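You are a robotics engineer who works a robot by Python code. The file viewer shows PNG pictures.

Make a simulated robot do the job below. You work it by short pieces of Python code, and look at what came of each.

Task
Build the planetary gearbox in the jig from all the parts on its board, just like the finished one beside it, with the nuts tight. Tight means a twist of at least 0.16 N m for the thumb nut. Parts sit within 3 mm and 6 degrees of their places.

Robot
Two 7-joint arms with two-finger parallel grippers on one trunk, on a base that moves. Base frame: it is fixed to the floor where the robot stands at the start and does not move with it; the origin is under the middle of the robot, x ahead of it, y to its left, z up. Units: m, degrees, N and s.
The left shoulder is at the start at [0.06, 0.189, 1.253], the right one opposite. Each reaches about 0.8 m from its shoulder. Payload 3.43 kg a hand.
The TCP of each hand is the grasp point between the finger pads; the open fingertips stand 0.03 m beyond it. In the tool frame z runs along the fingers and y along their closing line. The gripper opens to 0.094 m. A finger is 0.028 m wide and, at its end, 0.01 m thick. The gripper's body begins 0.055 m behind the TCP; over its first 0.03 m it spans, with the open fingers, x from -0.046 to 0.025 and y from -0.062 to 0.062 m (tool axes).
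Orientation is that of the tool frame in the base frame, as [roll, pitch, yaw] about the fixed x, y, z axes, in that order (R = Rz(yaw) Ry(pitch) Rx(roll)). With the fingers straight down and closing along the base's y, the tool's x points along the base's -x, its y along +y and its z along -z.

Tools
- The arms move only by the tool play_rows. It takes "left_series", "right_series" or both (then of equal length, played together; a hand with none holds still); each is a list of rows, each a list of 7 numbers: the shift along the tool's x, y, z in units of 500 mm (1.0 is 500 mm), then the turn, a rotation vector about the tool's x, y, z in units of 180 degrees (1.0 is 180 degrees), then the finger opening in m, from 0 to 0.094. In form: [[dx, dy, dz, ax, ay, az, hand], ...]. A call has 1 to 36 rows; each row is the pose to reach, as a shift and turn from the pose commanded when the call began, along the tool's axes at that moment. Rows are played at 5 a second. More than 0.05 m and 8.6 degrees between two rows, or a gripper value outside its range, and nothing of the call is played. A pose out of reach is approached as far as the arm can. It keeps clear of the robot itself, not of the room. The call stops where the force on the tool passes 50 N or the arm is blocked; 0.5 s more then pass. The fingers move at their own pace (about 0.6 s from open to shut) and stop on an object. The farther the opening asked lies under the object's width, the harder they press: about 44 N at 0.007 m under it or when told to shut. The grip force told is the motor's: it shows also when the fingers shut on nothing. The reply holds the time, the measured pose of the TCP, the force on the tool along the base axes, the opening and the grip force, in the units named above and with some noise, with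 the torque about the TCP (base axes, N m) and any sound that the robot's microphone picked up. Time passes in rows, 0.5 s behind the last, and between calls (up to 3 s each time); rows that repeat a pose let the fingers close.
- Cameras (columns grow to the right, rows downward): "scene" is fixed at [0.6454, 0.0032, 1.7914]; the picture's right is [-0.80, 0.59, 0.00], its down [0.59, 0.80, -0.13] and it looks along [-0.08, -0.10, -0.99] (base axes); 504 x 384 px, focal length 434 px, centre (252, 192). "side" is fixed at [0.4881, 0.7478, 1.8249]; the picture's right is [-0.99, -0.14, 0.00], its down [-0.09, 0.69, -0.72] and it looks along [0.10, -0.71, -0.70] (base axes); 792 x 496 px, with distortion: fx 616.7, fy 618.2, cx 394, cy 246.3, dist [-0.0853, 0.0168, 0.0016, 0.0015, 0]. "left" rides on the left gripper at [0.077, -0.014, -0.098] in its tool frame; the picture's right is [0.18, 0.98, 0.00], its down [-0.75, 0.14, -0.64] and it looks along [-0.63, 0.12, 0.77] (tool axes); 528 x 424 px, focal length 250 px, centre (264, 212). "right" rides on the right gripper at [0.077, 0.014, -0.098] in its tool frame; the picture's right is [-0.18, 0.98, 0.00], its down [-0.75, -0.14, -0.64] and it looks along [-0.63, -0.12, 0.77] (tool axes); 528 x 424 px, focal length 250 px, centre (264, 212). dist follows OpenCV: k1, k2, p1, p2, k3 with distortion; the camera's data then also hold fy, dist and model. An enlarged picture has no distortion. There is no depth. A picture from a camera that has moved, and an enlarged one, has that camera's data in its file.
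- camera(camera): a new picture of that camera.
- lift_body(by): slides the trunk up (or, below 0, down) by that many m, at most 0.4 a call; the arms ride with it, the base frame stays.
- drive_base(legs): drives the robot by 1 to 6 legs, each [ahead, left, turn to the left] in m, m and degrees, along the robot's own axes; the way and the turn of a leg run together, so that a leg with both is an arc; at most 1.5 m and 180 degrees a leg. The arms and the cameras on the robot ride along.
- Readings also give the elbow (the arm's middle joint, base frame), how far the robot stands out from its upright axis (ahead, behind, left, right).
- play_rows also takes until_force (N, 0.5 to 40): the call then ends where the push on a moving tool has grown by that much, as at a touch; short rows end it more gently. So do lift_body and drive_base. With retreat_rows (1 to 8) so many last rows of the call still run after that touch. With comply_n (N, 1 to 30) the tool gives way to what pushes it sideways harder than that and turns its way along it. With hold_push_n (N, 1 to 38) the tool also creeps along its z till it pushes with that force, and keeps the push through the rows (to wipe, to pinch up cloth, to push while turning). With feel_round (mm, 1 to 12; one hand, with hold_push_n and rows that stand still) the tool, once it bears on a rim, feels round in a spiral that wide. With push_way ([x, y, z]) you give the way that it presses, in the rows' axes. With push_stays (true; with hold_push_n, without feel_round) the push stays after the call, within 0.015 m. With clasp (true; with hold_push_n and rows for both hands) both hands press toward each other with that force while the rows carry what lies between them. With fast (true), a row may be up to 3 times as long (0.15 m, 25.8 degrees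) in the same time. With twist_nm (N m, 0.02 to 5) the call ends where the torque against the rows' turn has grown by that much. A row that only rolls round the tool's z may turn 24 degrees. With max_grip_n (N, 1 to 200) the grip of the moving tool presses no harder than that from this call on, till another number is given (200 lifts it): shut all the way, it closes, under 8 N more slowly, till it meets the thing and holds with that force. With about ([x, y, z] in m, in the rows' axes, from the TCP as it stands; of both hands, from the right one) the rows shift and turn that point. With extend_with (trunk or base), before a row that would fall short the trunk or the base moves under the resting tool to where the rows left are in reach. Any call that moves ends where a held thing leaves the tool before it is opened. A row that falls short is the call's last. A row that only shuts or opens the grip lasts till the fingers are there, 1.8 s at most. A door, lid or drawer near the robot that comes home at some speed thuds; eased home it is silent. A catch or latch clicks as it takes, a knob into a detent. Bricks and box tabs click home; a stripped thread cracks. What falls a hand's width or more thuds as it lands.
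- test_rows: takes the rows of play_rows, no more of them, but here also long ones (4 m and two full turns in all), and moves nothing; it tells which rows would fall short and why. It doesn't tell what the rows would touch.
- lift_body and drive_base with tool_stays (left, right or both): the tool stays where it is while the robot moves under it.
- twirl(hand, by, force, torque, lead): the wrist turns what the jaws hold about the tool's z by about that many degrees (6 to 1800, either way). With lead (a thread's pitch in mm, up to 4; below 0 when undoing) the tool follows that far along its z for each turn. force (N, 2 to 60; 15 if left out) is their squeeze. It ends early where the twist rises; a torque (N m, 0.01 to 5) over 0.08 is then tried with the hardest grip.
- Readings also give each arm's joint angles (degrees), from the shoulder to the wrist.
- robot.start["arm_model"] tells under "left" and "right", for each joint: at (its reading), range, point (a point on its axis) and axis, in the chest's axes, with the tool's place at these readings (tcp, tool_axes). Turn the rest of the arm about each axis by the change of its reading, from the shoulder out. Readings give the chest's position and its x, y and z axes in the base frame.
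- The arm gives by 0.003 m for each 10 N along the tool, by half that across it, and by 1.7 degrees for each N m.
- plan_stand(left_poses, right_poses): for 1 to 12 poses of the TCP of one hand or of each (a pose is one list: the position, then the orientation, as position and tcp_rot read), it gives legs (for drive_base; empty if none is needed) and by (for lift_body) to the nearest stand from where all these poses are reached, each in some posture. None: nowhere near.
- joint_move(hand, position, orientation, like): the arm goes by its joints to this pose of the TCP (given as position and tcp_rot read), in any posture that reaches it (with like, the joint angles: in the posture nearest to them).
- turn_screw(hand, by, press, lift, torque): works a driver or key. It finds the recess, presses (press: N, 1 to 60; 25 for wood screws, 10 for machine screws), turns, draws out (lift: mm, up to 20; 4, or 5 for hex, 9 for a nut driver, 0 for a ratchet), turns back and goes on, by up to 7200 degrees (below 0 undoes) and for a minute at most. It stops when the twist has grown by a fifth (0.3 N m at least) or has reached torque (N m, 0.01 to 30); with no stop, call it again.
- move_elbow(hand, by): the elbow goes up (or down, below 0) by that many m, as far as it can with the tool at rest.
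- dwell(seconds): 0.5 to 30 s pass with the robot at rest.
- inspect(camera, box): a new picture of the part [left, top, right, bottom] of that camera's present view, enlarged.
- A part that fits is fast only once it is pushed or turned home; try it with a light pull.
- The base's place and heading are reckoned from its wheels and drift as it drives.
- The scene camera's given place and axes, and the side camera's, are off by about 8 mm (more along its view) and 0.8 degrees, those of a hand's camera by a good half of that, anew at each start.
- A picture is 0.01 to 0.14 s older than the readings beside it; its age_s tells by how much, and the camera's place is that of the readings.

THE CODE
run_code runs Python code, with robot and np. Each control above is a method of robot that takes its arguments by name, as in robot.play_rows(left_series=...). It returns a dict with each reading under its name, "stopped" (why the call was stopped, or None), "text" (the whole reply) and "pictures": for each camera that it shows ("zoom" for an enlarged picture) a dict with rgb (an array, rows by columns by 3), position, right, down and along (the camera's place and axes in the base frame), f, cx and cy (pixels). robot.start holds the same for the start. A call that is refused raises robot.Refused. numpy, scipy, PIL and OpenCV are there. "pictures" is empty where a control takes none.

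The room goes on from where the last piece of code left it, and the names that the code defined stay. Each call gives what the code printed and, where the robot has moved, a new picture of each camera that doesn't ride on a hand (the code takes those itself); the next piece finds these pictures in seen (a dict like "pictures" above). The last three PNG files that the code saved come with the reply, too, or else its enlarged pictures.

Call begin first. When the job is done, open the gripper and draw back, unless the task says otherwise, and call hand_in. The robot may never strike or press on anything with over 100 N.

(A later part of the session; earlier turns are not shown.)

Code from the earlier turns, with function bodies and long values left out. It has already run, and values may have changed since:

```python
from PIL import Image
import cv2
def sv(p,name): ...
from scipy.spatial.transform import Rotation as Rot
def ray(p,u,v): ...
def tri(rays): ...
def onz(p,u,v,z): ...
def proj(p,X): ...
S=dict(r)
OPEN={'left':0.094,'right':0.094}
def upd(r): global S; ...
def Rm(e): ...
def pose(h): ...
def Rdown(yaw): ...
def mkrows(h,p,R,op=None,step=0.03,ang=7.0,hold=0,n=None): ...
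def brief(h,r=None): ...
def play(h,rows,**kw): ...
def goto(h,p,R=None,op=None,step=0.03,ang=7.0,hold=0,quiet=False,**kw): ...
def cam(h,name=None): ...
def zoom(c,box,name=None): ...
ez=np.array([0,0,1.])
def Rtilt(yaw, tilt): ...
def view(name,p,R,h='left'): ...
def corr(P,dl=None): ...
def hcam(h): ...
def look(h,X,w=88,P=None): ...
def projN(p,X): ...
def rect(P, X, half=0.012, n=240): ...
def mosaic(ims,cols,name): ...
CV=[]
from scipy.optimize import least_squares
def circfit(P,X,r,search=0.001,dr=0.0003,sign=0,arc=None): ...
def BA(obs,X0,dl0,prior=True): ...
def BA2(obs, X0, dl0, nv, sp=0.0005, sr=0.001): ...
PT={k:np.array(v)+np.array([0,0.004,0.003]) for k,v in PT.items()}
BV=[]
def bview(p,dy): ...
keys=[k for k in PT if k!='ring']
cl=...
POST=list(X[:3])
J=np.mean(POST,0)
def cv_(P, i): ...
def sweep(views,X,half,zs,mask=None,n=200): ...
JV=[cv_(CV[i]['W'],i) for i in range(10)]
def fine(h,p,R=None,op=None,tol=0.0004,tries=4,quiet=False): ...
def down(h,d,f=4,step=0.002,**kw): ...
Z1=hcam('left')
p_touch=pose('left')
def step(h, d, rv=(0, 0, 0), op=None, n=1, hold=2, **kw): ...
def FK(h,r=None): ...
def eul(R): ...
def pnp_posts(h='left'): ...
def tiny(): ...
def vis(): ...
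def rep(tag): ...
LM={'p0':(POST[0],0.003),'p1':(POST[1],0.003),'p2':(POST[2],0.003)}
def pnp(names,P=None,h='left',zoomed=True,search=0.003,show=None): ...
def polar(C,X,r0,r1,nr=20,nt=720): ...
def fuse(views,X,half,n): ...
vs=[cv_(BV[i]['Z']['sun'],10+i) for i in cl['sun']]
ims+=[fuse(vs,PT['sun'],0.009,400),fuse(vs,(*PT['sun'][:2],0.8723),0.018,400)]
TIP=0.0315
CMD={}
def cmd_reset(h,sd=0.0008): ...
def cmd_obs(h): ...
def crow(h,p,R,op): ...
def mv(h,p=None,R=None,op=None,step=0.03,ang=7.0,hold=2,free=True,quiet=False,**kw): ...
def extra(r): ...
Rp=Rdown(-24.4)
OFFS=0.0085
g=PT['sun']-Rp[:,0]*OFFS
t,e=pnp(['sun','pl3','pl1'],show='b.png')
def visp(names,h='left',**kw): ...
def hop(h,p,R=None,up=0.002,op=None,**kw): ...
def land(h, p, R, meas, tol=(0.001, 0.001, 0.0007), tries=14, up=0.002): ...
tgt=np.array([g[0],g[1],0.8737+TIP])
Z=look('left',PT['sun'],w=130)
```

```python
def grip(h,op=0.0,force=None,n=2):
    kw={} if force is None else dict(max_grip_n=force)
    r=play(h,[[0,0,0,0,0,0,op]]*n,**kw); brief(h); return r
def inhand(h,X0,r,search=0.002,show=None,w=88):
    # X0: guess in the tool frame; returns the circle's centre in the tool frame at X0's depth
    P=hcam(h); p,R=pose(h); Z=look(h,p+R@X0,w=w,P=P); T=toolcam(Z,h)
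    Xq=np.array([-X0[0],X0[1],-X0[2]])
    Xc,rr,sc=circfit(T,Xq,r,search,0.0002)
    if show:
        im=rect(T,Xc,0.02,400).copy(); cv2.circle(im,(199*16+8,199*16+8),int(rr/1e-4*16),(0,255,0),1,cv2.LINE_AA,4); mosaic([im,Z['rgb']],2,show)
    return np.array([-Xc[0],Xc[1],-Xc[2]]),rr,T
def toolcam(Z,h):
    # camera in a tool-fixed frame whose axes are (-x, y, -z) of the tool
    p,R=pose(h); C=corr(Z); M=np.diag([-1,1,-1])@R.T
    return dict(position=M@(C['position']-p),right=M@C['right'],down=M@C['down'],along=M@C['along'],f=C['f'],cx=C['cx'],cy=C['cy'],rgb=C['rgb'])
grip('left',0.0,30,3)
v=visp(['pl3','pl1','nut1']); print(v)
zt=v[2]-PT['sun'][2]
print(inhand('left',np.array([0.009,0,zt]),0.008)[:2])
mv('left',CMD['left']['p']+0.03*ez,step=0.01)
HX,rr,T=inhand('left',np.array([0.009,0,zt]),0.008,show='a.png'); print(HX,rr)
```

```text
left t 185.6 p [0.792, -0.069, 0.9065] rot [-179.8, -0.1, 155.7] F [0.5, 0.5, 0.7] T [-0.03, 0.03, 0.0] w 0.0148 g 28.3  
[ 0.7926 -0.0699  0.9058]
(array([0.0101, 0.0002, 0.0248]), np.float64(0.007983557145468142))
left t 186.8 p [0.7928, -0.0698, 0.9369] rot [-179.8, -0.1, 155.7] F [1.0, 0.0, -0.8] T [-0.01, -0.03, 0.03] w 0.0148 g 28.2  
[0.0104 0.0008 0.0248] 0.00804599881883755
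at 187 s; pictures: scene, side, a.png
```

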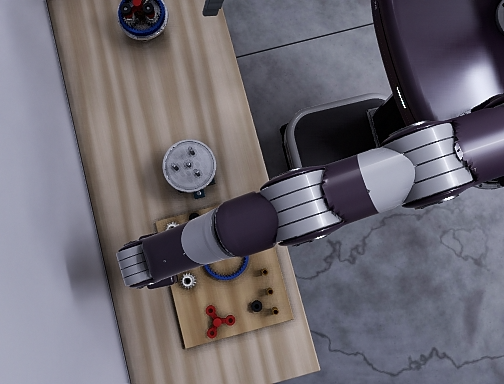

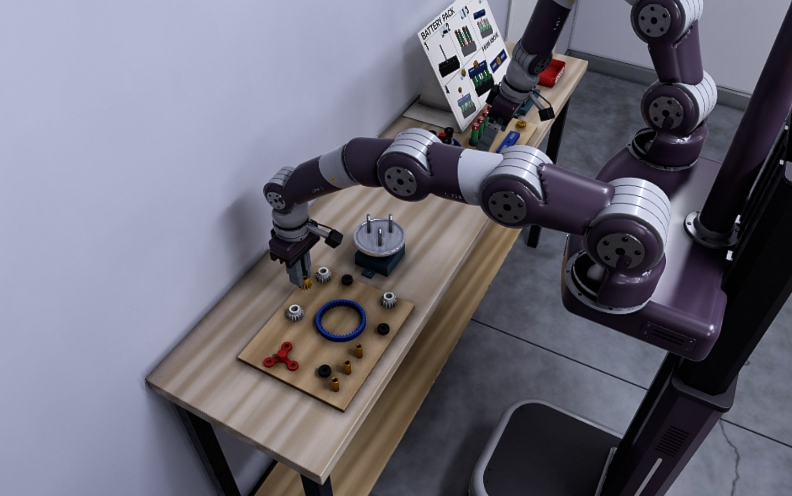

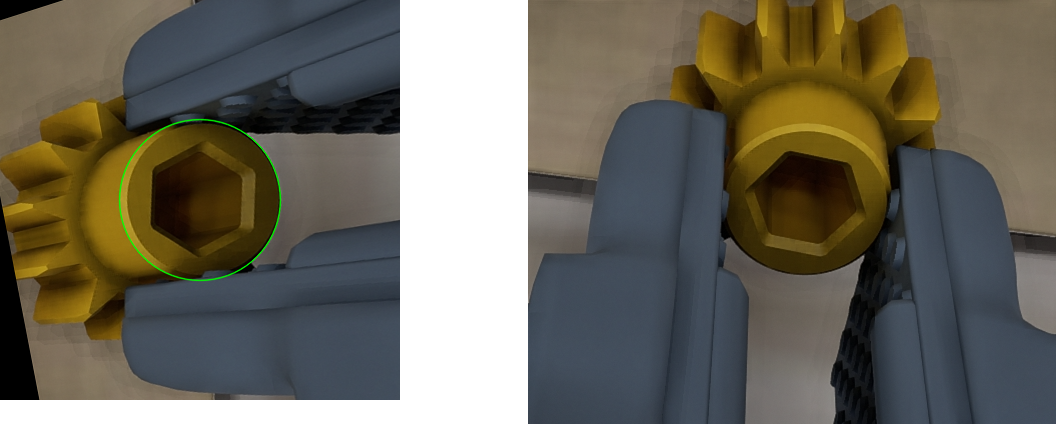

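```python
Rq=Rdown(-21.5)
def tcp_for(X,HX,R): return np.array(X)-R@np.array([HX[0],HX[1],0])
q=tcp_for(J,HX,Rq)
mv('left',(*CMD['left']['p'][:2],1.04))
mv('left',(q[0],q[1],1.04),Rq)
mv('left',(q[0],q[1],1.025),Rq)
print('vis',visp(['p0','p1'])-CMD['left']['p'])
mv('left',(q[0],q[1],1.005),Rq,step=0.01)
mv('left',(q[0],q[1],0.990),Rq,step=0.005,until_force=5)
v=visp(['p0','p1'],show='b.png'); print('vis',v,v-q)
Z=look('left',np.array([J[0],J[1],0.95]),w=150); sv(Z,'a.png')
```

```text
['left hand out of reach, approached as far as the arm can: row 2 (row 2: joint 6 at its end (1 is at the shoulder); short by 0.019 m and 0.0 degrees)']
!! reading far from commanded [ -0.8532  -1.1558 -68.9   ]
left t 187.7 p [0.791, -0.0701, 0.9711] rot [-179.8, -0.1, 155.7] F [0.0, 0.8, -0.3] T [-0.04, -0.01, 0.0] w 0.0148 g 29.1  
!! reading far from commanded [ -0.2797  -2.2494 -10.8   ]
left t 189.8 p [0.6584, -0.209, 1.0292] rot [179.9, -0.1, 158.3] F [0.5, -0.2, 0.1] T [-0.03, 0.01, 0.01] w 0.0148 g 28.5  
left t 190.4 p [0.6589, -0.208, 1.0238] rot [179.9, -0.1, 158.3] F [0.8, -0.5, 1.0] T [0.01, 0.0, 0.01] w 0.0148 g 28.4  
pnp residual 0.8528164934030327
vis [ 0.0008 -0.0009 -0.0001]
left t 191.4 p [0.6553, -0.2057, 1.0027] rot [179.9, -0.1, 158.3] F [-0.1, 0.1, -0.2] T [0.01, -0.01, 0.0] w 0.0148 g 28.7  
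left t 192.6 p [0.6593, -0.2064, 0.9886] rot [179.9, -0.1, 158.3] F [-0.1, 0.1, 0.3] T [0.01, 0.02, 0.01] w 0.0148 g 28.3  
vis [ 0.6585 -0.2058  0.988 ] [-0.0002  0.001   0.0205]
at 193 s; pictures: scene, side, b.png, a.png
```

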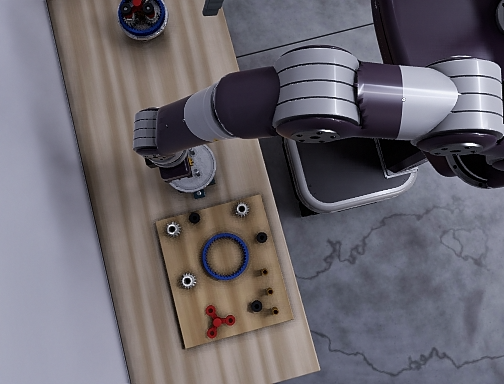

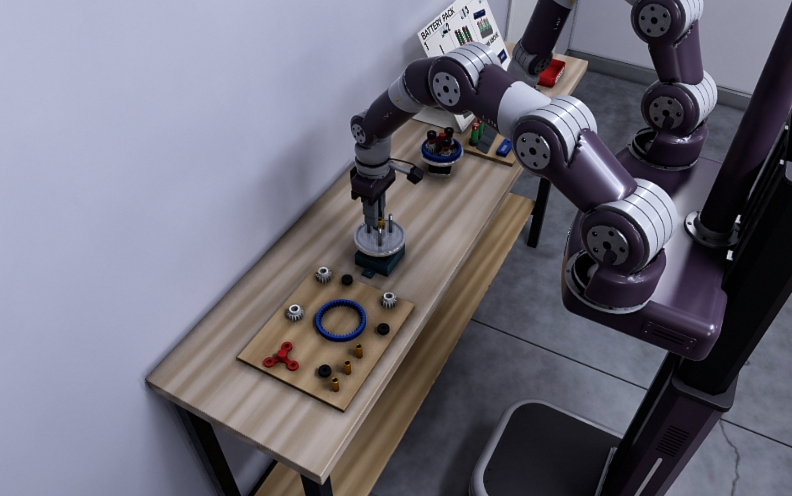

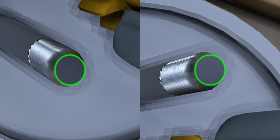

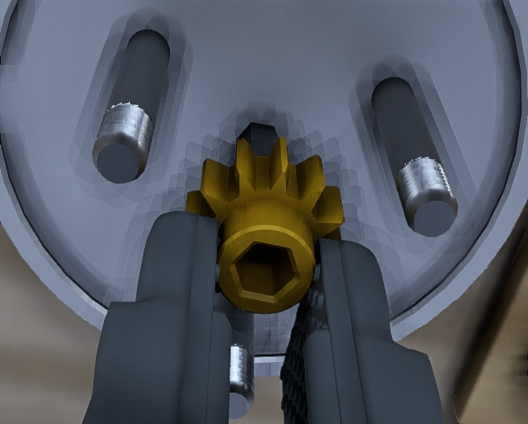

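```python
_mv=mv
def mv(h,p=None,R=None,**kw):
    r=_mv(h,p,R,**kw)
    if 'out of reach' in r['text']:
        cmd_reset(h,0.0012); raise RuntimeError('short of reach')
    if p is not None and not r['stopped'] and np.linalg.norm(pose(h)[0]-p)>0.008: raise RuntimeError('far from the aim')
    return r
def centre(h,p,R,meas=None,n=5,up=0.002):
    out=[]
    for i in range(n):
        hop(h,p,R,up); cmd_obs(h)
        if meas: out.append(meas()-p)
    if meas: print('vis err',np.round(np.array(out)*1e3,1).tolist(),'mean',np.round(np.mean(out,0)*1e3,2))
    return out
grip('left',0.0,200,1)
HX,rr,T=inhand('left',HX,0.008); print(HX,rr)
q=tcp_for(J,HX,Rq)
CMD['left']['P']=np.ones(3)*0.0015**2
centre('left',np.array([q[0],q[1],0.989]),Rq,lambda:visp(['p0','p1']),n=6)
r=mv('left',(q[0],q[1],0.978),Rq,step=0.001,until_force=5,free=False)
v=visp(['p0','p1']); print('vis',v,v-q)
print(inhand('left',HX,0.008)[:2])
Z=look('left',np.array([J[0],J[1],0.95]),w=150); sv(Z,'a.png')
```

```text
left t 192.9 p [0.6593, -0.2064, 0.9886] rot [179.9, -0.1, 158.3] F [0.5, -0.2, -0.7] T [0.02, 0.03, -0.01] w 0.0148 g 28.5  
[0.0111 0.0002 0.0248] 0.007773872179178481
vis err [[2.6, 2.5, -0.8], [-1.1, -0.1, -0.4], [1.0, 0.6, 0.9], [1.1, 1.1, 0.1], [0.7, 0.3, -0.0], [1.1, 2.2, -0.2]] mean [ 0.9   1.1  -0.05]
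left t 201.8 p [0.6584, -0.2076, 0.9834] rot [-179.7, 0.2, 158.3] F [1.3, 0.0, -0.5] T [0.02, -0.05, 0.01] w 0.0148 g 28.8 STOP: stopped in row 11 (left hand): the force on the tool changed by as much as was asked; the commanded pose now lies on the row's line, as far along as the tool got
vis [ 0.6585 -0.2075  0.9831] [-0.0011 -0.001   0.0156]
(array([0.0112, 0.0014, 0.0248]), np.float64(0.007998475118300902))
at 202 s; pictures: scene, side, a.png
```

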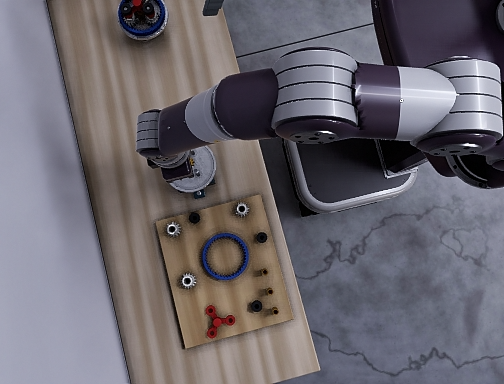

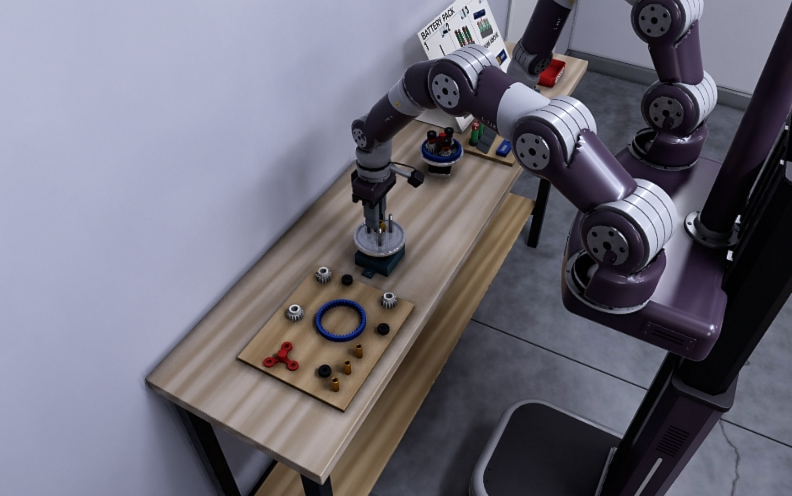

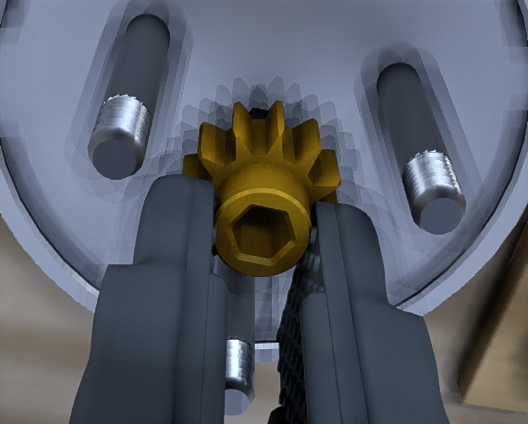

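```python
for i in range(2):
    X_,rr,T=inhand('left',HX,0.008,show='a.png'); print(X_,rr,T['position'],T['along'],T['right'])
r=upd(robot.dwell(seconds=1)); brief('left')
X_,rr,T=inhand('left',HX,0.008,show='a.png'); print(X_,rr,T['position'],T['along'],T['right'])
```

```text
[0.0112 0.0014 0.0248] 0.007998882433609602 [-0.0803 -0.0141  0.0962] [ 0.6332  0.1209 -0.7645] [-0.1892  0.9819 -0.0015]
[0.0112 0.0014 0.0248] 0.007997210065356848 [-0.0803 -0.0141  0.0962] [ 0.6332  0.1209 -0.7645] [-0.1892  0.9819 -0.0015]
left t 202.8 p [0.6585, -0.2077, 0.9833] rot [-179.7, 0.2, 158.3] F [0.6, 1.4, 0.3] T [0.03, 0.02, -0.03] w 0.0148 g 28.5  
[0.0112 0.0015 0.0248] 0.007995773240561332 [-0.0802 -0.0141  0.0963] [ 0.6324  0.121  -0.7651] [-0.1893  0.9819 -0.0012]
at 203 s; pictures: scene, side, a.png
```

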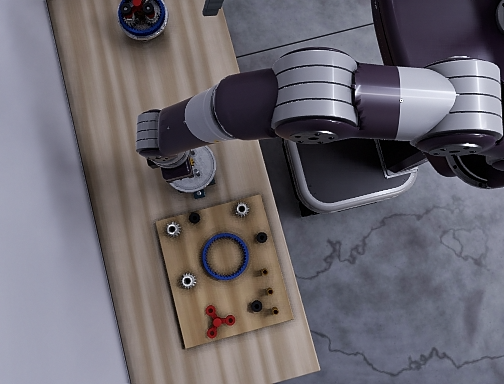

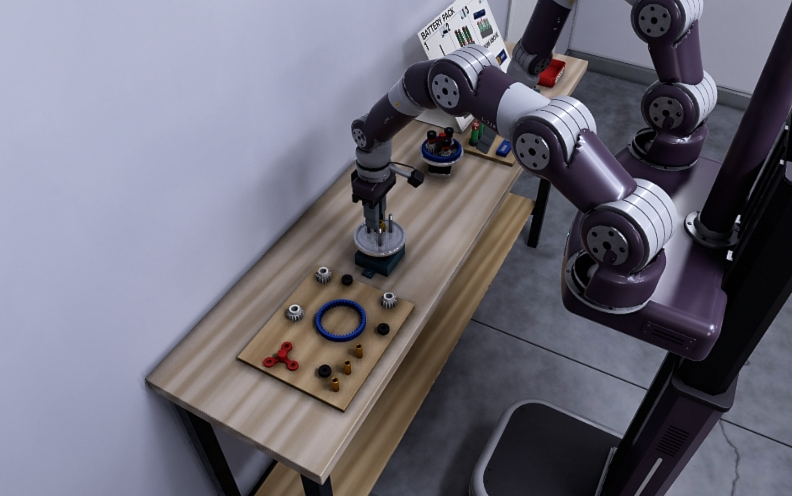

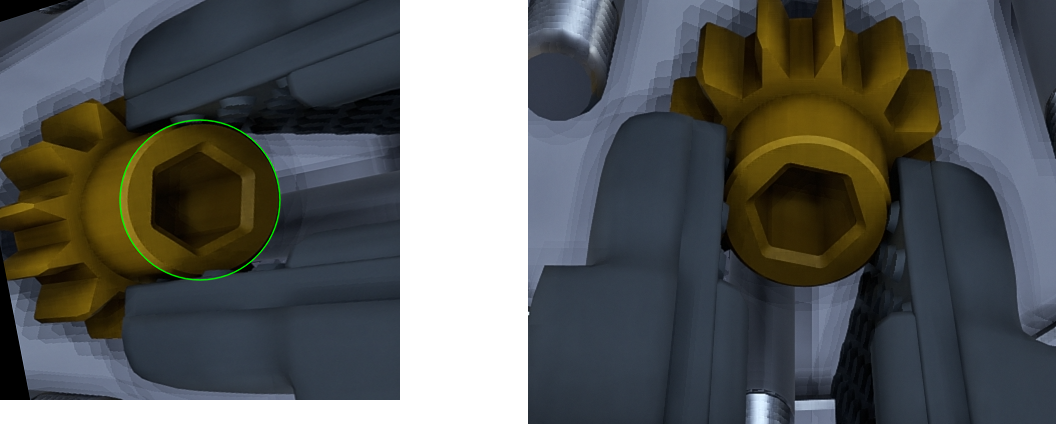

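```python
ps=[];Rs=[]
for c_ in CV:
    p,R=c_['tcp']; P=c_['P']; Rc=np.array([P['right'],P['down'],P['along']]).T
    ps.append(R.T@(P['position']-p)); Rs.append(R.T@Rc)
print(np.array(ps)*1e3); Rmean=Rot.from_matrix(Rs).mean()
print(np.degrees((Rmean.inv()*Rot.from_matrix(Rs)).as_rotvec())); print(Rmean.as_matrix().T)
MOUNT={'left':(np.array([0.077,-0.014,-0.098])*0.5+np.mean(ps,0)*0.5,Rmean.as_matrix())}
print(MOUNT)
```

```text
[[ 74.9096 -13.7604 -96.3694]
 [ 76.4016 -13.389  -96.5939]
 [ 76.9753 -13.4034 -97.7188]
 [ 77.7087 -14.3067 -98.9358]
 [ 78.6214 -14.5577 -97.1009]
 [ 76.3425 -14.3186 -96.3605]
 [ 75.7532 -13.9661 -97.9498]
 [ 76.3375 -14.4665 -97.8511]
 [ 76.9715 -15.5662 -96.9121]
 [ 77.4549 -13.8392 -98.3489]]
[[ 0.028   0.0297 -0.043 ]
 [ 0.111   0.1928 -0.0935]
 [ 0.0019 -0.1033 -0.076 ]
 [-0.0296 -0.1076  0.0288]
 [ 0.0212  0.0242 -0.0169]
 [-0.2019 -0.0044  0.0165]
 [-0.0738  0.1231  0.0913]
 [ 0.0574 -0.1046  0.0139]
 [ 0.0236  0.0754  0.1775]
 [ 0.0622 -0.1252 -0.0987]]
[[ 0.1841  0.9829  0.0001]
 [-0.7536  0.1413 -0.642 ]
 [-0.631   0.1181  0.7667]]
{'left': (array([ 0.0769, -0.0141, -0.0977]), array([[ 0.1841, -0.7536, -0.631 ],
       [ 0.9829,  0.1413,  0.1181],
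       [ 0.0001, -0.642 ,  0.7667]]))}
at 203 s; pictures: none, as the robot has not moved
```

```python
def fixcam(P,h):
    P['h']=h
    if h in MOUNT:
        p,R=CMD[h]['p'],CMD[h]['R']; pc,Rc=MOUNT[h]; Rw=R@Rc
        P['rep']=(np.array(P['position']),np.array([P['right'],P['down'],P['along']]).T)
        P['position']=p+R@pc; P['right'],P['down'],P['along']=Rw[:,0],Rw[:,1],Rw[:,2]; P['tcp']=(p.copy(),R.copy())
    return P
def hcam(h): return fixcam(cam(h),h)
def look(h,X,w=88,P=None):
    P=P or hcam(h)
    c=proj(corr(P),X); hh=w*424/528
    x0=np.clip(c[0]-w/2,0,528-w); y0=np.clip(c[1]-hh/2,0,424-hh)
    return fixcam(zoom(h,[x0,y0,x0+w,y0+hh]),h)
def visp(names,h='left',**kw):
    t,e=pnp(names,h=h,**kw)
    if e>0.3: print('pnp residual',e)
    return CMD[h]['p']+t
def toolcam(Z,h):
    p,R=Z['tcp']; C=corr(Z); M=np.diag([-1,1,-1])@R.T
    return dict(position=M@(C['position']-p),right=M@C['right'],down=M@C['down'],along=M@C['along'],f=C['f'],cx=C['cx'],cy=C['cy'],rgb=C['rgb'])
def inhand(h,X0,r,search=0.002,show=None,w=88,dr=0.0002):
    P=hcam(h); p,R=P['tcp']; Z=look(h,p+R@X0,w=w,P=P); T=toolcam(Z,h)
    Xq=np.array([-X0[0],X0[1],-X0[2]])
    Xc,rr,sc=circfit(T,Xq,r,search,dr)
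    if show:
        im=rect(T,Xc,0.02,400).copy(); cv2.circle(im,(199*16+8,199*16+8),int(rr/1e-4*16),(0,255,0),1,cv2.LINE_AA,4); mosaic([im,Z['rgb']],2,show)
    return np.array([-Xc[0],Xc[1],-Xc[2]]),rr,T
HX,rr,T=inhand('left',HX,0.008); print(HX,rr)
v=visp(['p0','p1']); print('vis',v,'cmd',CMD['left']['p'],'sun off',(v+CMD['left']['R']@HX-J)*1e3)
p0=CMD['left']['p']+0.006*ez
for i in range(6):
    hop('left',p0,None); v=visp(['p0','p1']); print((v-CMD['left']['p'])*1e3,(pose('left')[0]-CMD['left']['p'])*1e3,inhand('left',HX,0.008)[0]*1e3)
tiny()
```

```text
[0.0099 0.0002 0.0248] 0.008090909360479601
vis [ 0.6587 -0.2061  0.9814] cmd [ 0.6598 -0.2063  0.9833] sun off [  0.2995  -0.0801 -10.8896]
[ 0.4176 -0.1264 -1.9051] [-0.1647 -0.2813 -2.0017] [ 9.8851  0.218  24.8049]
[ 0.1484  0.5576 -2.3673] [-0.0647  0.3187 -2.7017] [ 9.883   0.2181 24.8049]
[-0.7691  0.0456 -3.1536] [-0.8647 -0.4813 -2.6017] [ 9.8834  0.2193 24.8049]
[ 0.412   0.8163 -1.9704] [ 0.1353  0.5187 -1.9017] [ 9.8839  0.2178 24.8049]
[-0.0027 -0.596  -2.0966] [-1.0647 -1.4813 -1.4017] [ 9.886   0.2212 24.8049]
pnp residual 2.0610080433693825
[-0.8322  0.7456  2.6126] [-1.1647  0.0187 -1.8017] [ 9.8839  0.2245 24.8049]
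at 208 s; pictures: scene, side, t.png
```

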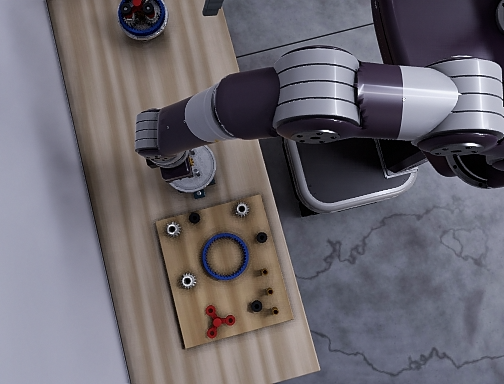

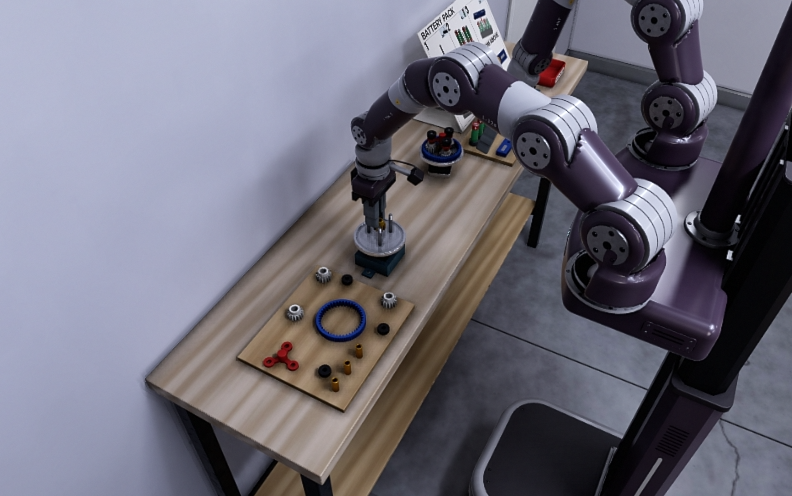

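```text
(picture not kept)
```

```python
t,e=pnp(['sl1','nut1','nut3','car'],P=Z1,zoomed=False); tv=Z1['position']+t-p_touch[1]@MOUNT['left'][0]; print('touch tcp',tv,'TIP',tv[2]-0.858)
CMD['left']['p']=CMD['left']['p']+np.array([0,0.0001,-0.0023]); CMD['left']['P']=np.ones(3)*0.0003**2
HX=np.array([0.0103,0.0002,0.024]); q=tcp_for(J,HX,Rq)
hop('left',(q[0],q[1],0.986),Rq); print(visp(['p0','p1'])-q)
def push(h,f,n=6,op=None,**kw):
    op=OPEN[h] if op is None else op
    r=play(h,[[0,0,0,0,0,0,op]]*n,hold_push_n=f,**kw); brief(h); extra(r)
    C=CMD[h]; C['p']=pose(h)[0].copy(); C['P']=np.ones(3)*0.001**2; C['last']=pose(h)[0]
    return r
r=push('left',8,feel_round=2)
v=visp(['p0','p1']); print('vis',v,v-q)
print(inhand('left',HX,0.008)[:2])
Z=look('left',np.array([J[0],J[1],0.945]),w=150); sv(Z,'a.png')
```

```text
touch tcp [ 0.6998 -0.0029  0.8912] TIP 0.033221248464516795
[-0.0001  0.0001  0.0181]
left t 227.7 p [0.657, -0.2064, 0.9639] rot [179.9, 0.1, 158.0] F [1.3, 5.2, 10.6] T [0.08, 0.04, -0.01] w 0.0148 g 28.2  
['the left tool went since the first touch: [-0.0002, -0.0007, -0.0001]']
vis [ 0.6587 -0.2063  0.9638] [-0.0001 -0.0002 -0.0036]
(array([0.0103, 0.0001, 0.024 ]), np.float64(0.008024611949343357))
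at 228 s; pictures: scene, side, a.png
```

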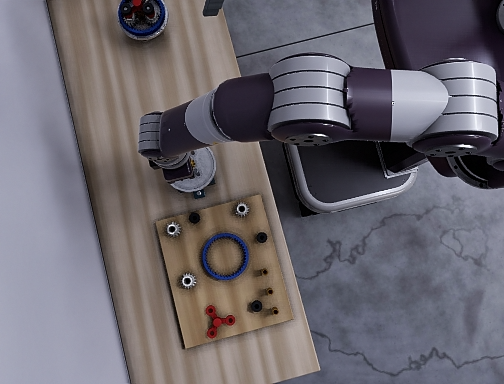

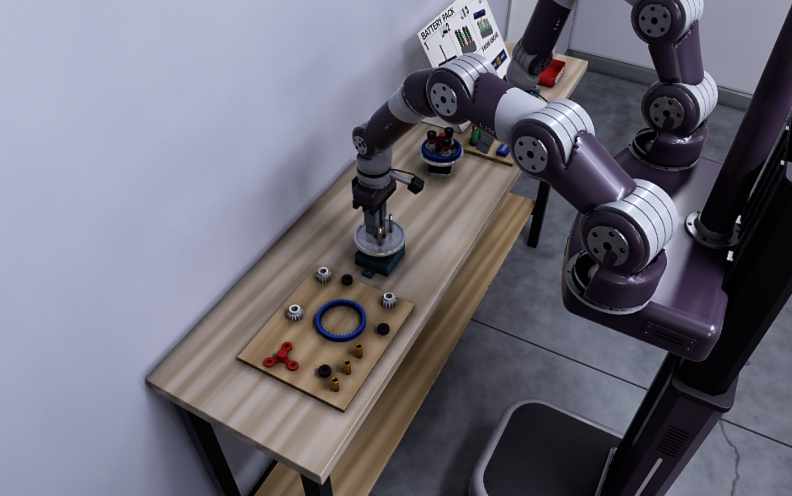

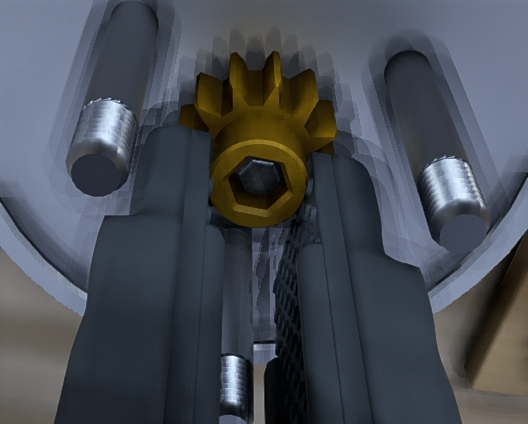

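```python
TIP=0.0318
def resync(h,names,n=3,up=0.002):
    es=[]
    for i in range(n):
        if i: hop(h,CMD[h]['p'],None,up)
        es.append(visp(names,h=h)-CMD[h]['p'])
    e=np.mean(es,0); CMD[h]['p']=CMD[h]['p']+e; CMD[h]['P']=np.ones(3)*(0.0005**2/n); print('resync',np.round(np.array(es)*1e3,1).tolist()); return e
step('left',(0,0,0.002),hold=1); brief('left')
grip('left',0.023,None,2)
cmd_reset('left')
mv('left',CMD['left']['p']+0.06*ez,step=0.015)
r=upd(robot.lift_body(by=0.07,tool_stays='left')); brief('left'); print(r['left_joint angles'],r['chest position'],r['right_position'])
cmd_reset('left')
mv('left',(J[0],J[1],1.03),Rq,op=0.06)
t,e=pnp(['p0','p1','p2']); Zs=look('left',np.array([J[0],J[1],0.935]),w=88); sv(Zs,'a.png')
print(t,e,circfit(Zs,np.array([J[0],J[1],0.941])-t,0.008,0.002)[0]+t-J)
```

```text
left t 228.1 p [0.6571, -0.2062, 0.9638] rot [-179.8, 0.0, 158.4] F [2.0, 2.7, 3.5] T [0.15, -0.09, -0.04] w 0.0148 g 28.7  
left t 229.3 p [0.6571, -0.2066, 0.9641] rot [-180.0, -0.1, 158.3] F [0.6, 0.9, -1.0] T [0.02, 0.0, 0.02] w 0.0231 g 0.0  
left t 230.8 p [0.6576, -0.2085, 1.0223] rot [-180.0, -0.1, 158.3] F [0.8, 0.0, 0.5] T [-0.01, -0.01, -0.01] w 0.0231 g 0.0  
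left t 232.5 p [0.6571, -0.2095, 1.0226] rot [-180.0, -0.1, 158.3] F [0.2, 0.2, 0.1] T [0.02, 0.0, -0.02] w 0.0231 g 0.0  
[-15.3, 64.4, 9.0, 67.2, 0.1, 39.3, 15.8] [0.1313, -0.0537, 1.3351] [0.4179, -0.4484, 1.1187]
left t 233.4 p [0.6484, -0.2024, 1.0293] rot [-179.9, 0.3, 158.3] F [0.1, 0.7, -0.2] T [0.03, -0.03, 0.03] w 0.0599 g 0.1  
[ 0.0004  0.0008 -0.0004] 0.024560890523146476 [-0.0006 -0.     -0.0265]
at 233 s; pictures: scene, side, a.png
```

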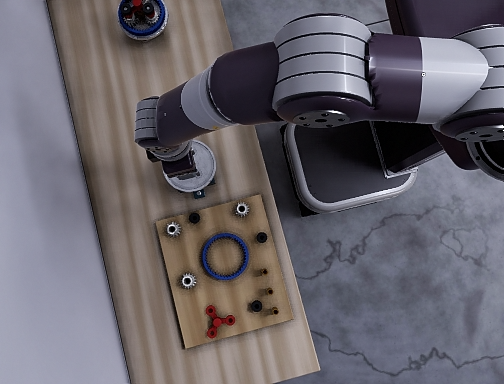

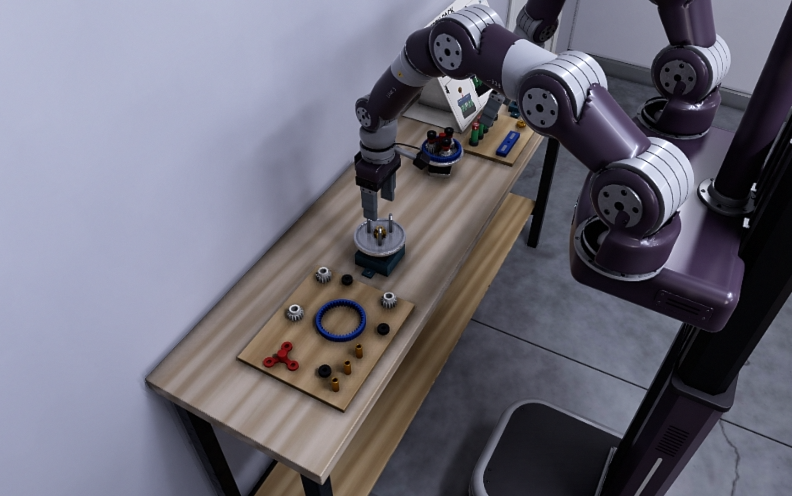

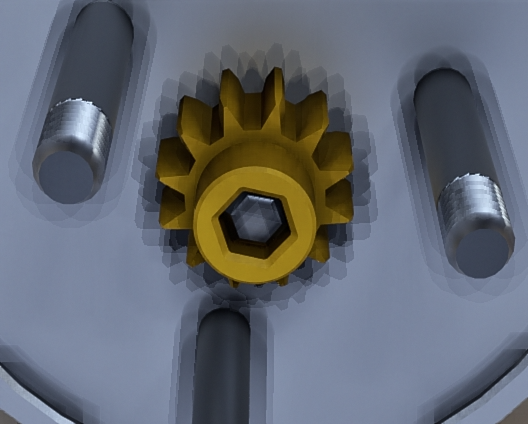

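```python
def land(h,p,R,meas,tol=(0.001,0.001,0.0007),tries=12,up=0.002):
    p=np.array(p,float); log=[]
    for i in range(tries):
        v=meas(); e=R.T@(v-p); log.append(np.round(e*1e3,1).tolist())
        if np.all(np.abs(e)<np.array(tol)): print('landed',log); return v
        C=CMD[h]; inn=v-C['p']
        if np.abs(inn).max()<0.004:
            P_=C['P']+0.0003**2; K=P_/(P_+0.0005**2); C['p']=C['p']+K*inn; C['P']=(1-K)*C['P']
        hop(h,p,R,up)
    print('not landed',log); raise RuntimeError('not landed')
def pick(k,yaw,tipz,op,others,xoff=0.0,force=30,tol=(0.001,0.001,0.0007),zhi=1.0):
    h='left'; R=Rdown(yaw); X,rad=LM[k]; g=X-R[:,0]*xoff
    mv(h,(g[0],g[1],max(zhi,0.96)),R,op=op,quiet=True)
    mv(h,(g[0],g[1],0.95),R,quiet=True)
    mv(h,(g[0],g[1],X[2]+TIP+0.008),R,quiet=True)
    resync(h,[k]+others,2)
    tgt=np.array([g[0],g[1],tipz+TIP])
    r=mv(h,tgt,R,step=0.006,until_force=8,quiet=True)
    if r['stopped']: raise RuntimeError('touched')
    v=land(h,tgt,R,lambda:visp([k]+others),tol)
    grip(h,0.0,force,3)
    v=visp(others) if len(others)>1 else v
    H0=R.T@(X-v); H0[1]=0.0002
    H,rr,T=inhand(h,H0,rad); print('in hand',H*1e3,rr*1e3)
    mv(h,CMD[h]['p']+0.03*ez,step=0.01)
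    H,rr,T=inhand(h,H,rad,show='a.png'); print('in hand',H*1e3,rr*1e3)
    return H,T
HX,T=pick('sl1',-21.4,0.879,0.027,['sl2','nut3','nut2'],zhi=1.03)
```

```text
pnp residual 0.38397888903687755
pnp residual 0.36983467686373067
resync [[-0.5, 1.0, -1.0], [-0.1, 0.0, -0.0]]
pnp residual 0.4030291200425613
pnp residual 0.4525479454929931
pnp residual 0.6222783035949219
pnp residual 0.3024043266456701
landed [[-0.9, -0.1, -0.8], [-1.1, -0.6, -0.4], [-0.9, 0.3, -0.8], [-1.1, 1.5, 0.9], [-1.2, 0.3, 0.0], [0.1, 0.7, 1.1], [-0.6, 0.4, -0.4]]
left t 248.2 p [0.6485, 0.0717, 0.912] rot [-179.8, 0.2, 158.5] F [1.0, 0.8, 1.9] T [0.06, -0.02, 0.01] w 0.0121 g 26.1  
in hand [ 0.1567  0.1033 22.1899] 6.54844988199374
left t 249.5 p [0.6499, 0.0698, 0.9429] rot [-179.8, 0.2, 158.5] F [0.8, -0.4, -0.5] T [-0.02, 0.01, -0.05] w 0.0121 g 26.2  
in hand [ 0.1784  0.0865 22.1899] 6.524699920648022
at 250 s; pictures: scene, side, a.png
```

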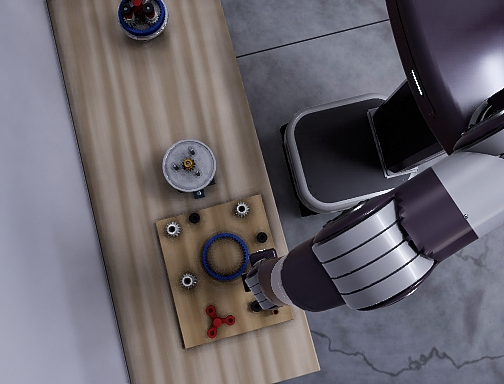

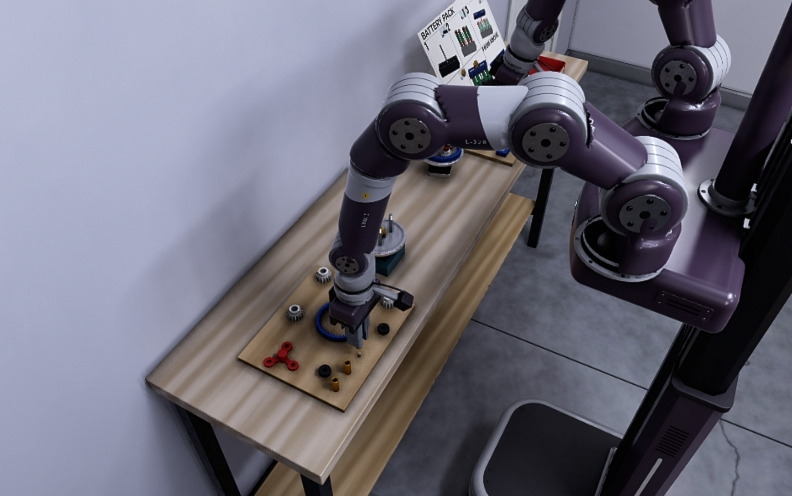

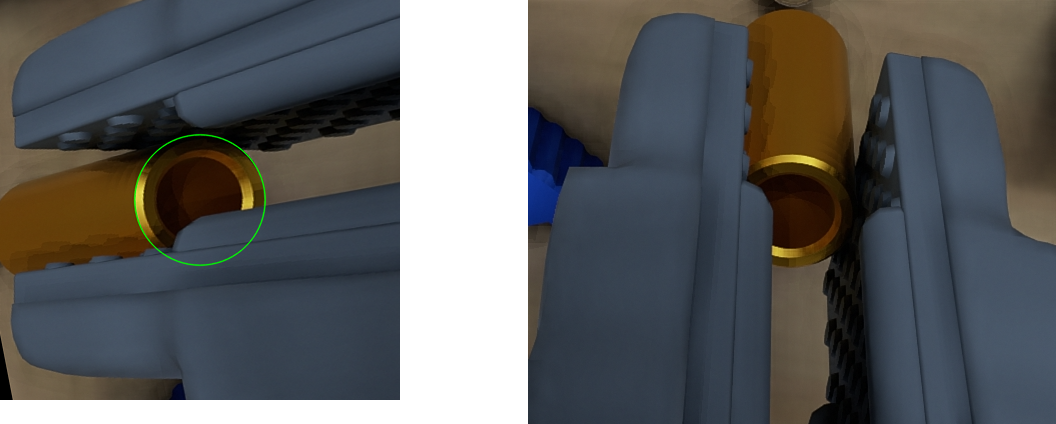

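```python
def lowend(h,HX,L,r,arc=(120,240)):
    P=hcam(h); p,R=P['tcp']; X0=HX+np.array([0,0,L]); Z=look(h,p+R@X0,P=P); T=toolcam(Z,h)
    Xc,rr,sc=circfit(T,np.array([-X0[0],X0[1],-X0[2]]),r,0.0015,0,arc=arc)
    return np.array([-Xc[0],Xc[1],-Xc[2]])
print(lowend('left',HX,0.0305,0.0065)*1e3)
def hover(X,HX,R,z,names,zhi=1.05):
    h='left'; q=tcp_for(X,HX,R); p=CMD[h]['p']
    mv(h,(p[0],p[1],0.97),quiet=True)
    mid=np.array([0.69,-0.08,zhi]); 
    mv(h,mid,R,quiet=True)
    mv(h,(q[0],q[1],zhi),R,quiet=True)
    mv(h,(q[0],q[1],z+0.008),R,quiet=True)
    resync(h,names,3)
    tgt=np.array([q[0],q[1],z]); hop(h,tgt,R)
    return land(h,tgt,R,lambda:visp(names),tol=(0.0007,0.0007,0.0012))
Rq=Rdown(-21.3)
v=hover(POST[2],HX,Rq,0.9675+HX[2]+0.031+0.004,['p0','p1'])
Z=look('left',POST[2],w=150); sv(Z,'a.png')
```

```text
[-0.171   0.1684 52.6899]
!! reading far from commanded [ 0.2 -4.2  1.7]
pnp residual 2.14724722067354
resync [[1.3, 2.4, -1.1], [0.6, 1.1, 2.6], [1.4, 2.8, -1.2]]
pnp residual 2.229304121287339
pnp residual 2.1689427604760914
pnp residual 2.2782392947561525
landed [[-0.3, 1.3, -2.7], [-0.5, 0.3, -2.2], [-0.4, -0.2, -0.6]]
at 260 s; pictures: scene, side, a.png
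```

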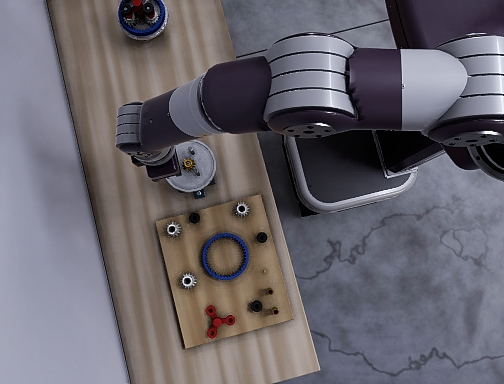

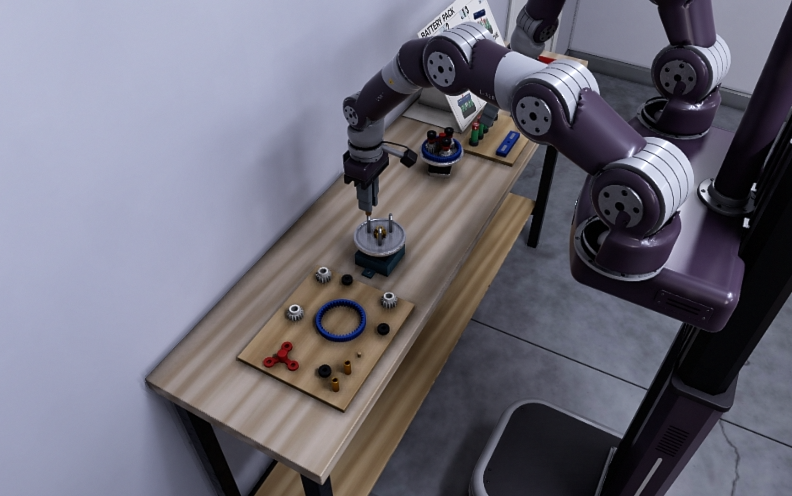

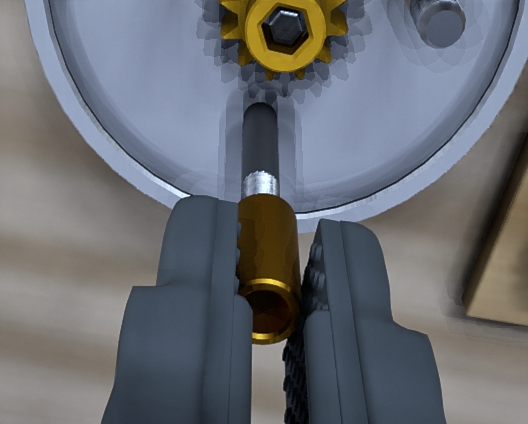

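```python
from scipy.optimize import minimize
def cpts(circles):
    Xs=[];Ns=[];Ws=[]
    for c in circles:
        X,r=c[0],c[1]; n=int(np.clip(2*np.pi*r/0.0008,40,160)); th=np.linspace(0,2*np.pi,n,endpoint=False)
        N=np.stack([np.cos(th),np.sin(th),0*th],1); Xs.append(np.array(X)+r*N); Ns.append(N); Ws.append(np.full(n,(c[2] if len(c)>2 else 1.0)/n))
    return np.vstack(Xs),np.vstack(Ns),np.concatenate(Ws)
def edge_scorer(C,X,N,W,sig):
    im=cv2.GaussianBlur(np.asarray(C['rgb']).astype(np.float32),(0,0),sig); gx=np.gradient(im,axis=1); gy=np.gradient(im,axis=0)
    Tn=np.cross(ez,N); u0,v0=projN(C,X); u1,v1=projN(C,X+1e-4*Tn); nx,ny=(v1-v0),-(u1-u0); L=np.hypot(nx,ny); nx/=L; ny/=L
    def sc(ts,Xp=None):
        ts=np.atleast_2d(ts); u,v=projN(C,(X if Xp is None else Xp)[None]-ts[:,None,:])
        u=(u-0.5).astype(np.float32); v=(v-0.5).astype(np.float32)
        ax=cv2.remap(gx,u,v,cv2.INTER_LINEAR); ay=cv2.remap(gy,u,v,cv2.INTER_LINEAR)
        a=np.linalg.norm(ax*nx[None,:,None]+ay*ny[None,:,None],axis=2); b=np.linalg.norm(-ax*ny[None,:,None]+ay*nx[None,:,None],axis=2)
        return (np.sqrt(np.maximum(a-b,0)+0.05)*W).sum(1)/W.sum()
    return sc
def jointfit(P,circles,search=0.005,t0=np.zeros(3),show=None):
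    C=corr(P) if 'h' in P else P; X,N,W=cpts(circles)
    d=np.linalg.norm(X.mean(0)-C['position']); pxmm=C['f']/d*1e-3
    sc=edge_scorer(C,X-t0,N,W,max(1.0,0.3*pxmm)); g=np.arange(-search,search+1e-9,0.0005)
    a=(X.mean(0)-C['position'])/d; b=np.cross(a,ez); b=b/np.linalg.norm(b) if np.linalg.norm(b)>0.01 else np.array([1.,0,0]); c=np.cross(a,b)
    ts=np.array([i*a+j*b+k*c for i in g[::2] for j in g for k in g]); s=sc(ts); t=ts[np.argmax(s)]
    sc=edge_scorer(C,X-t0,N,W,max(0.7,0.1*pxmm))
    o=minimize(lambda q:-sc(q*1e-3)[0],t*1e3,method='Nelder-Mead',options=dict(initial_simplex=np.vstack([t*1e3,t*1e3+0.3*np.array([a*2,b,c])]),xatol=0.01,fatol=1e-4))
    t=t0+o.x*1e-3
    if show:
        im=cv2.resize(np.asarray(C['rgb']),None,fx=1.5,fy=1.5,interpolation=cv2.INTER_CUBIC); u,v=projN(C,X-t)
        for uu,vv in zip(u,v):
            if 0<=uu*1.5<im.shape[1]-1 and 0<=vv*1.5<im.shape[0]-1: im[int(vv*1.5),int(uu*1.5)]=(0,255,0)
        Image.fromarray(im).save(show)
    return t,-o.fun
# rim radii from the calibration views
for z in (0.9195,0.920,0.9205,0.921):
    rr=np.arange(0.049,0.058,0.0001); tot=np.zeros(len(rr))
    for C in JV:
        X,N,W=cpts([((J[0],J[1],z),0.053)]); sc=edge_scorer(C,X,N,W,0.8)
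        tot+=np.array([sc(np.zeros(3),np.array([J[0],J[1],z])+r*N)[0] for r in rr])
    pk=[i for i in range(1,len(rr)-1) if tot[i]>tot[i-1] and tot[i]>tot[i+1]]; pk.sort(key=lambda i:-tot[i]); print(z,[(round(rr[i],4),round(tot[i],1)) for i in pk[:4]])
```

```text
0.9195 [(np.float64(0.056), np.float64(45.7)), (np.float64(0.0508), np.float64(44.3)), (np.float64(0.0518), np.float64(42.6)), (np.float64(0.0499), np.float64(28.2))]
0.92 [(np.float64(0.0558), np.float64(47.1)), (np.float64(0.0517), np.float64(47.0)), (np.float64(0.0506), np.float64(42.8)), (np.float64(0.0496), np.float64(27.5))]
0.9205 [(np.float64(0.0516), np.float64(47.9)), (np.float64(0.0556), np.float64(46.9)), (np.float64(0.0504), np.float64(38.8)), (np.float64(0.0493), np.float64(26.4))]
0.921 [(np.float64(0.0515), np.float64(44.9)), (np.float64(0.0555), np.float64(44.7)), (np.float64(0.0501), np.float64(36.7)), (np.float64(0.0576), np.float64(7.0))]
at 260 s; pictures: none, as the robot has not moved
```

```python
# check the joint fit on the calibration views (should give about zero)
RIM=[((J[0],J[1],0.9203),0.05165,1.5),((J[0],J[1],0.9203),0.0557,1.5)]
JIGC=RIM+[(p,0.003,0.7) for p in POST]
print(np.round(np.array([jointfit(C,RIM,0.002)[0] for C in JV])*1e3,2).T)
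print(np.round(np.array([jointfit(C,JIGC,0.002)[0] for C in JV])*1e3,2).T)
def visj(show=None,extra=[],search=0.005):
    h='left'; P=hcam(h); u,v=projN(corr(P),cpts(RIM)[0]); w=np.clip(max(np.ptp(u),np.ptp(v)*528/424)+16,100,300)
    cu,cv=(u.min()+u.max())/2,(v.min()+v.max())/2; hh=w*424/528
    x0=np.clip(cu-w/2,0,528-w); y0=np.clip(cv-hh/2,0,424-hh)
    global LASTZ
    LASTZ=fixcam(zoom(h,[x0,y0,x0+w,y0+hh]),h)
    t,s=jointfit(LASTZ,JIGC+extra,search,show=show); LASTZ['t']=t
    return CMD[h]['p']+t
q=tcp_for(POST[2],HX,Rq)
v=visj('a.png'); print(v,(v-q)*1e3,(v-CMD['left']['p'])*1e3)
```

```text
[[-0.13 -0.17 -0.1   0.02 -0.05 -0.26  0.01 -0.11  0.05 -0.18]
 [ 0.02  0.01  0.07  0.03  0.12  0.06 -0.1   0.13 -0.07  0.2 ]
 [ 0.14  0.11  0.11  0.11  0.64  0.46 -0.24 -0.17  0.22 -0.33]]
[[-0.11 -0.11 -0.02  0.   -0.03 -0.06  0.03 -0.06  0.05 -0.15]
 [ 0.02  0.05  0.09  0.02  0.14 -0.   -0.06  0.05 -0.06  0.14]
 [ 0.13  0.18  0.14  0.06  0.54  0.27 -0.22 -0.1   0.17 -0.24]]
[ 0.6739 -0.2115  1.0225] [-0.7461  0.6811 55.0858] [-0.7461  0.6811 -2.1424]
at 260 s; pictures: a.png
```

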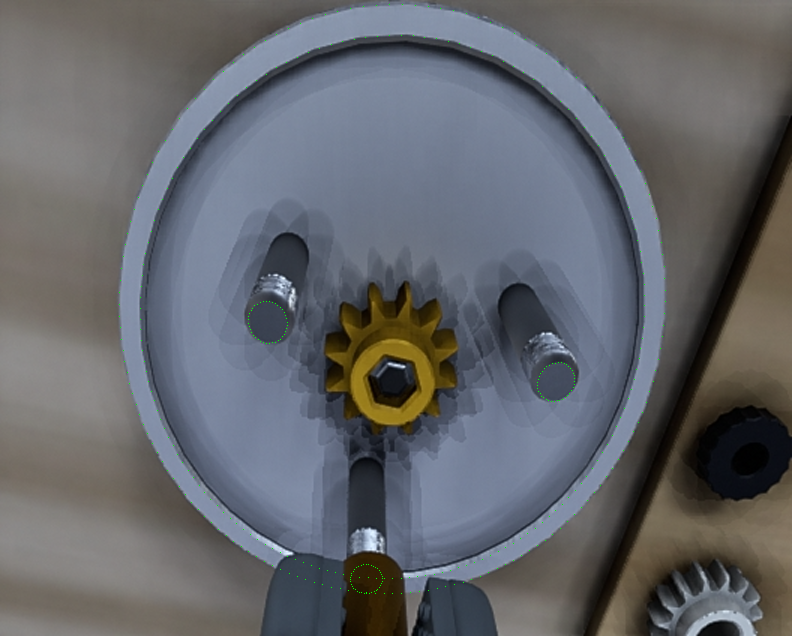

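```python
def resyncj(n=3,up=0.002):
    h='left'; es=[]
    for i in range(n):
        if i: hop(h,CMD[h]['p'],None,up)
        es.append(visj()-CMD[h]['p'])
    e=np.mean(es,0); CMD[h]['p']=CMD[h]['p']+e; CMD[h]['P']=np.ones(3)*(0.0005**2/n); print('resync',np.round(np.array(es)*1e3,1).tolist()); return e
hop('left',CMD['left']['p']+0.002*ez)
resyncj(3)
tgt=np.array([q[0],q[1],1.024]); hop('left',tgt,Rq); land('left',tgt,Rq,visj,tol=(0.0007,0.0007,0.0012))
r=push('left',4,n=20)
v=visj('a.png'); print(v,(v-q)*1e3)
print(inhand('left',HX,0.0065)[:2])
```

```text
resync [[-1.4, 0.8, -2.2], [-1.4, 0.7, -2.3], [-0.6, -0.1, -2.0]]
landed [[-0.6, -0.5, -0.1]]
left t 268.2 p [0.6738, -0.2145, 0.9943] rot [179.8, 0.0, 158.6] F [-0.7, 1.6, 0.0] T [0.05, 0.01, -0.03] w 0.0121 g 26.9  
[]
[ 0.6746 -0.2125  0.9938] [-0.0313 -0.2896 26.356 ]
(array([0.0002, 0.0001, 0.0222]), np.float64(0.006509871432884066))
at 268 s; pictures: scene, side, a.png
```

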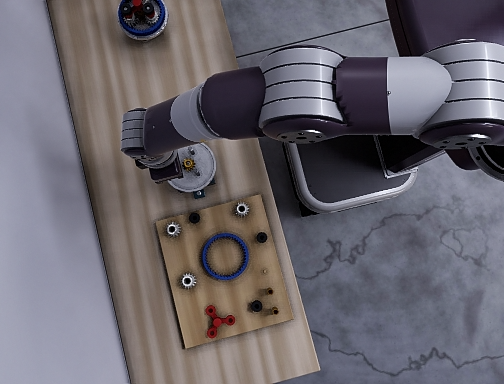

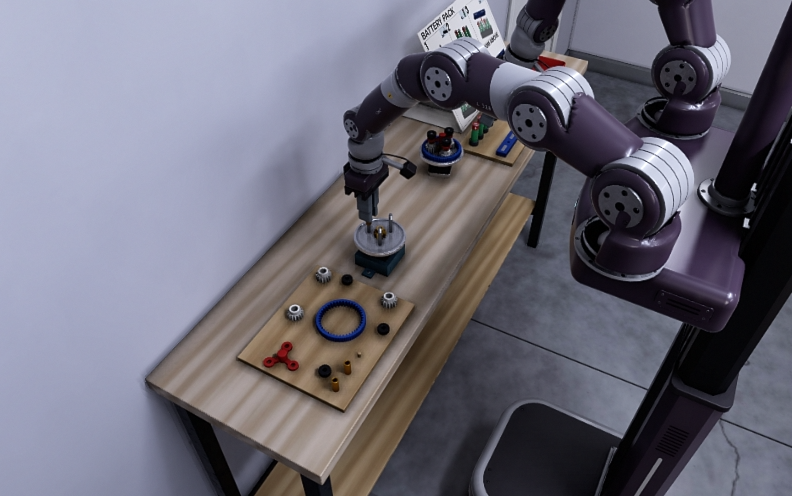

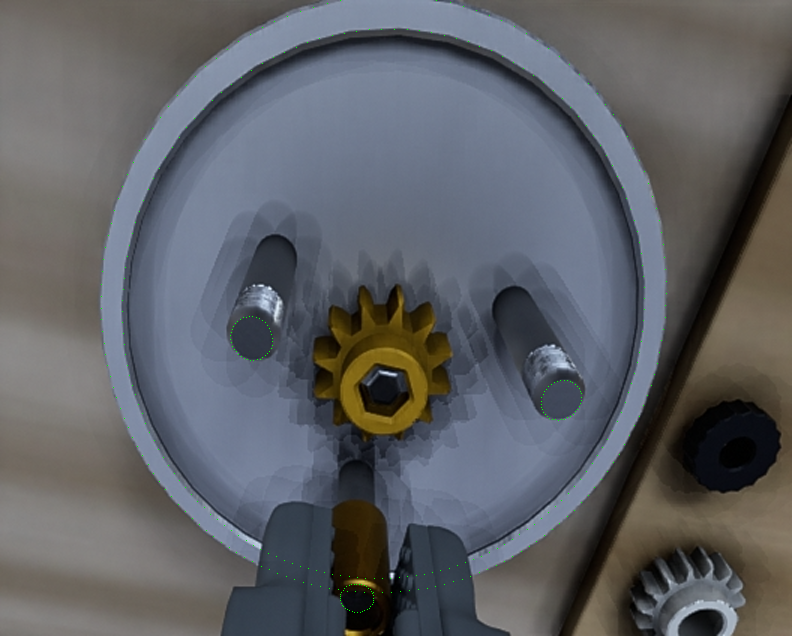

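```python
r=push('left',4,n=24)
v=visj(); print(v,(v-q)*1e3,'sleeve bottom',v[2]-HX[2]-0.031)
print(inhand('left',HX,0.0065,show='a.png')[:2])
```

```text
left t 273.2 p [0.6747, -0.2139, 0.9705] rot [179.8, 0.1, 158.6] F [0.5, 1.9, 5.2] T [0.07, 0.02, 0.0] w 0.0121 g 26.9  
[]
[ 0.6747 -0.2125  0.9701] [ 0.0686 -0.332   2.6625] sleeve bottom 0.9169343317364743
(array([-0.0005,  0.0001,  0.0222]), np.float64(0.006301621385256907))
at 273 s; pictures: scene, side, a.png
```

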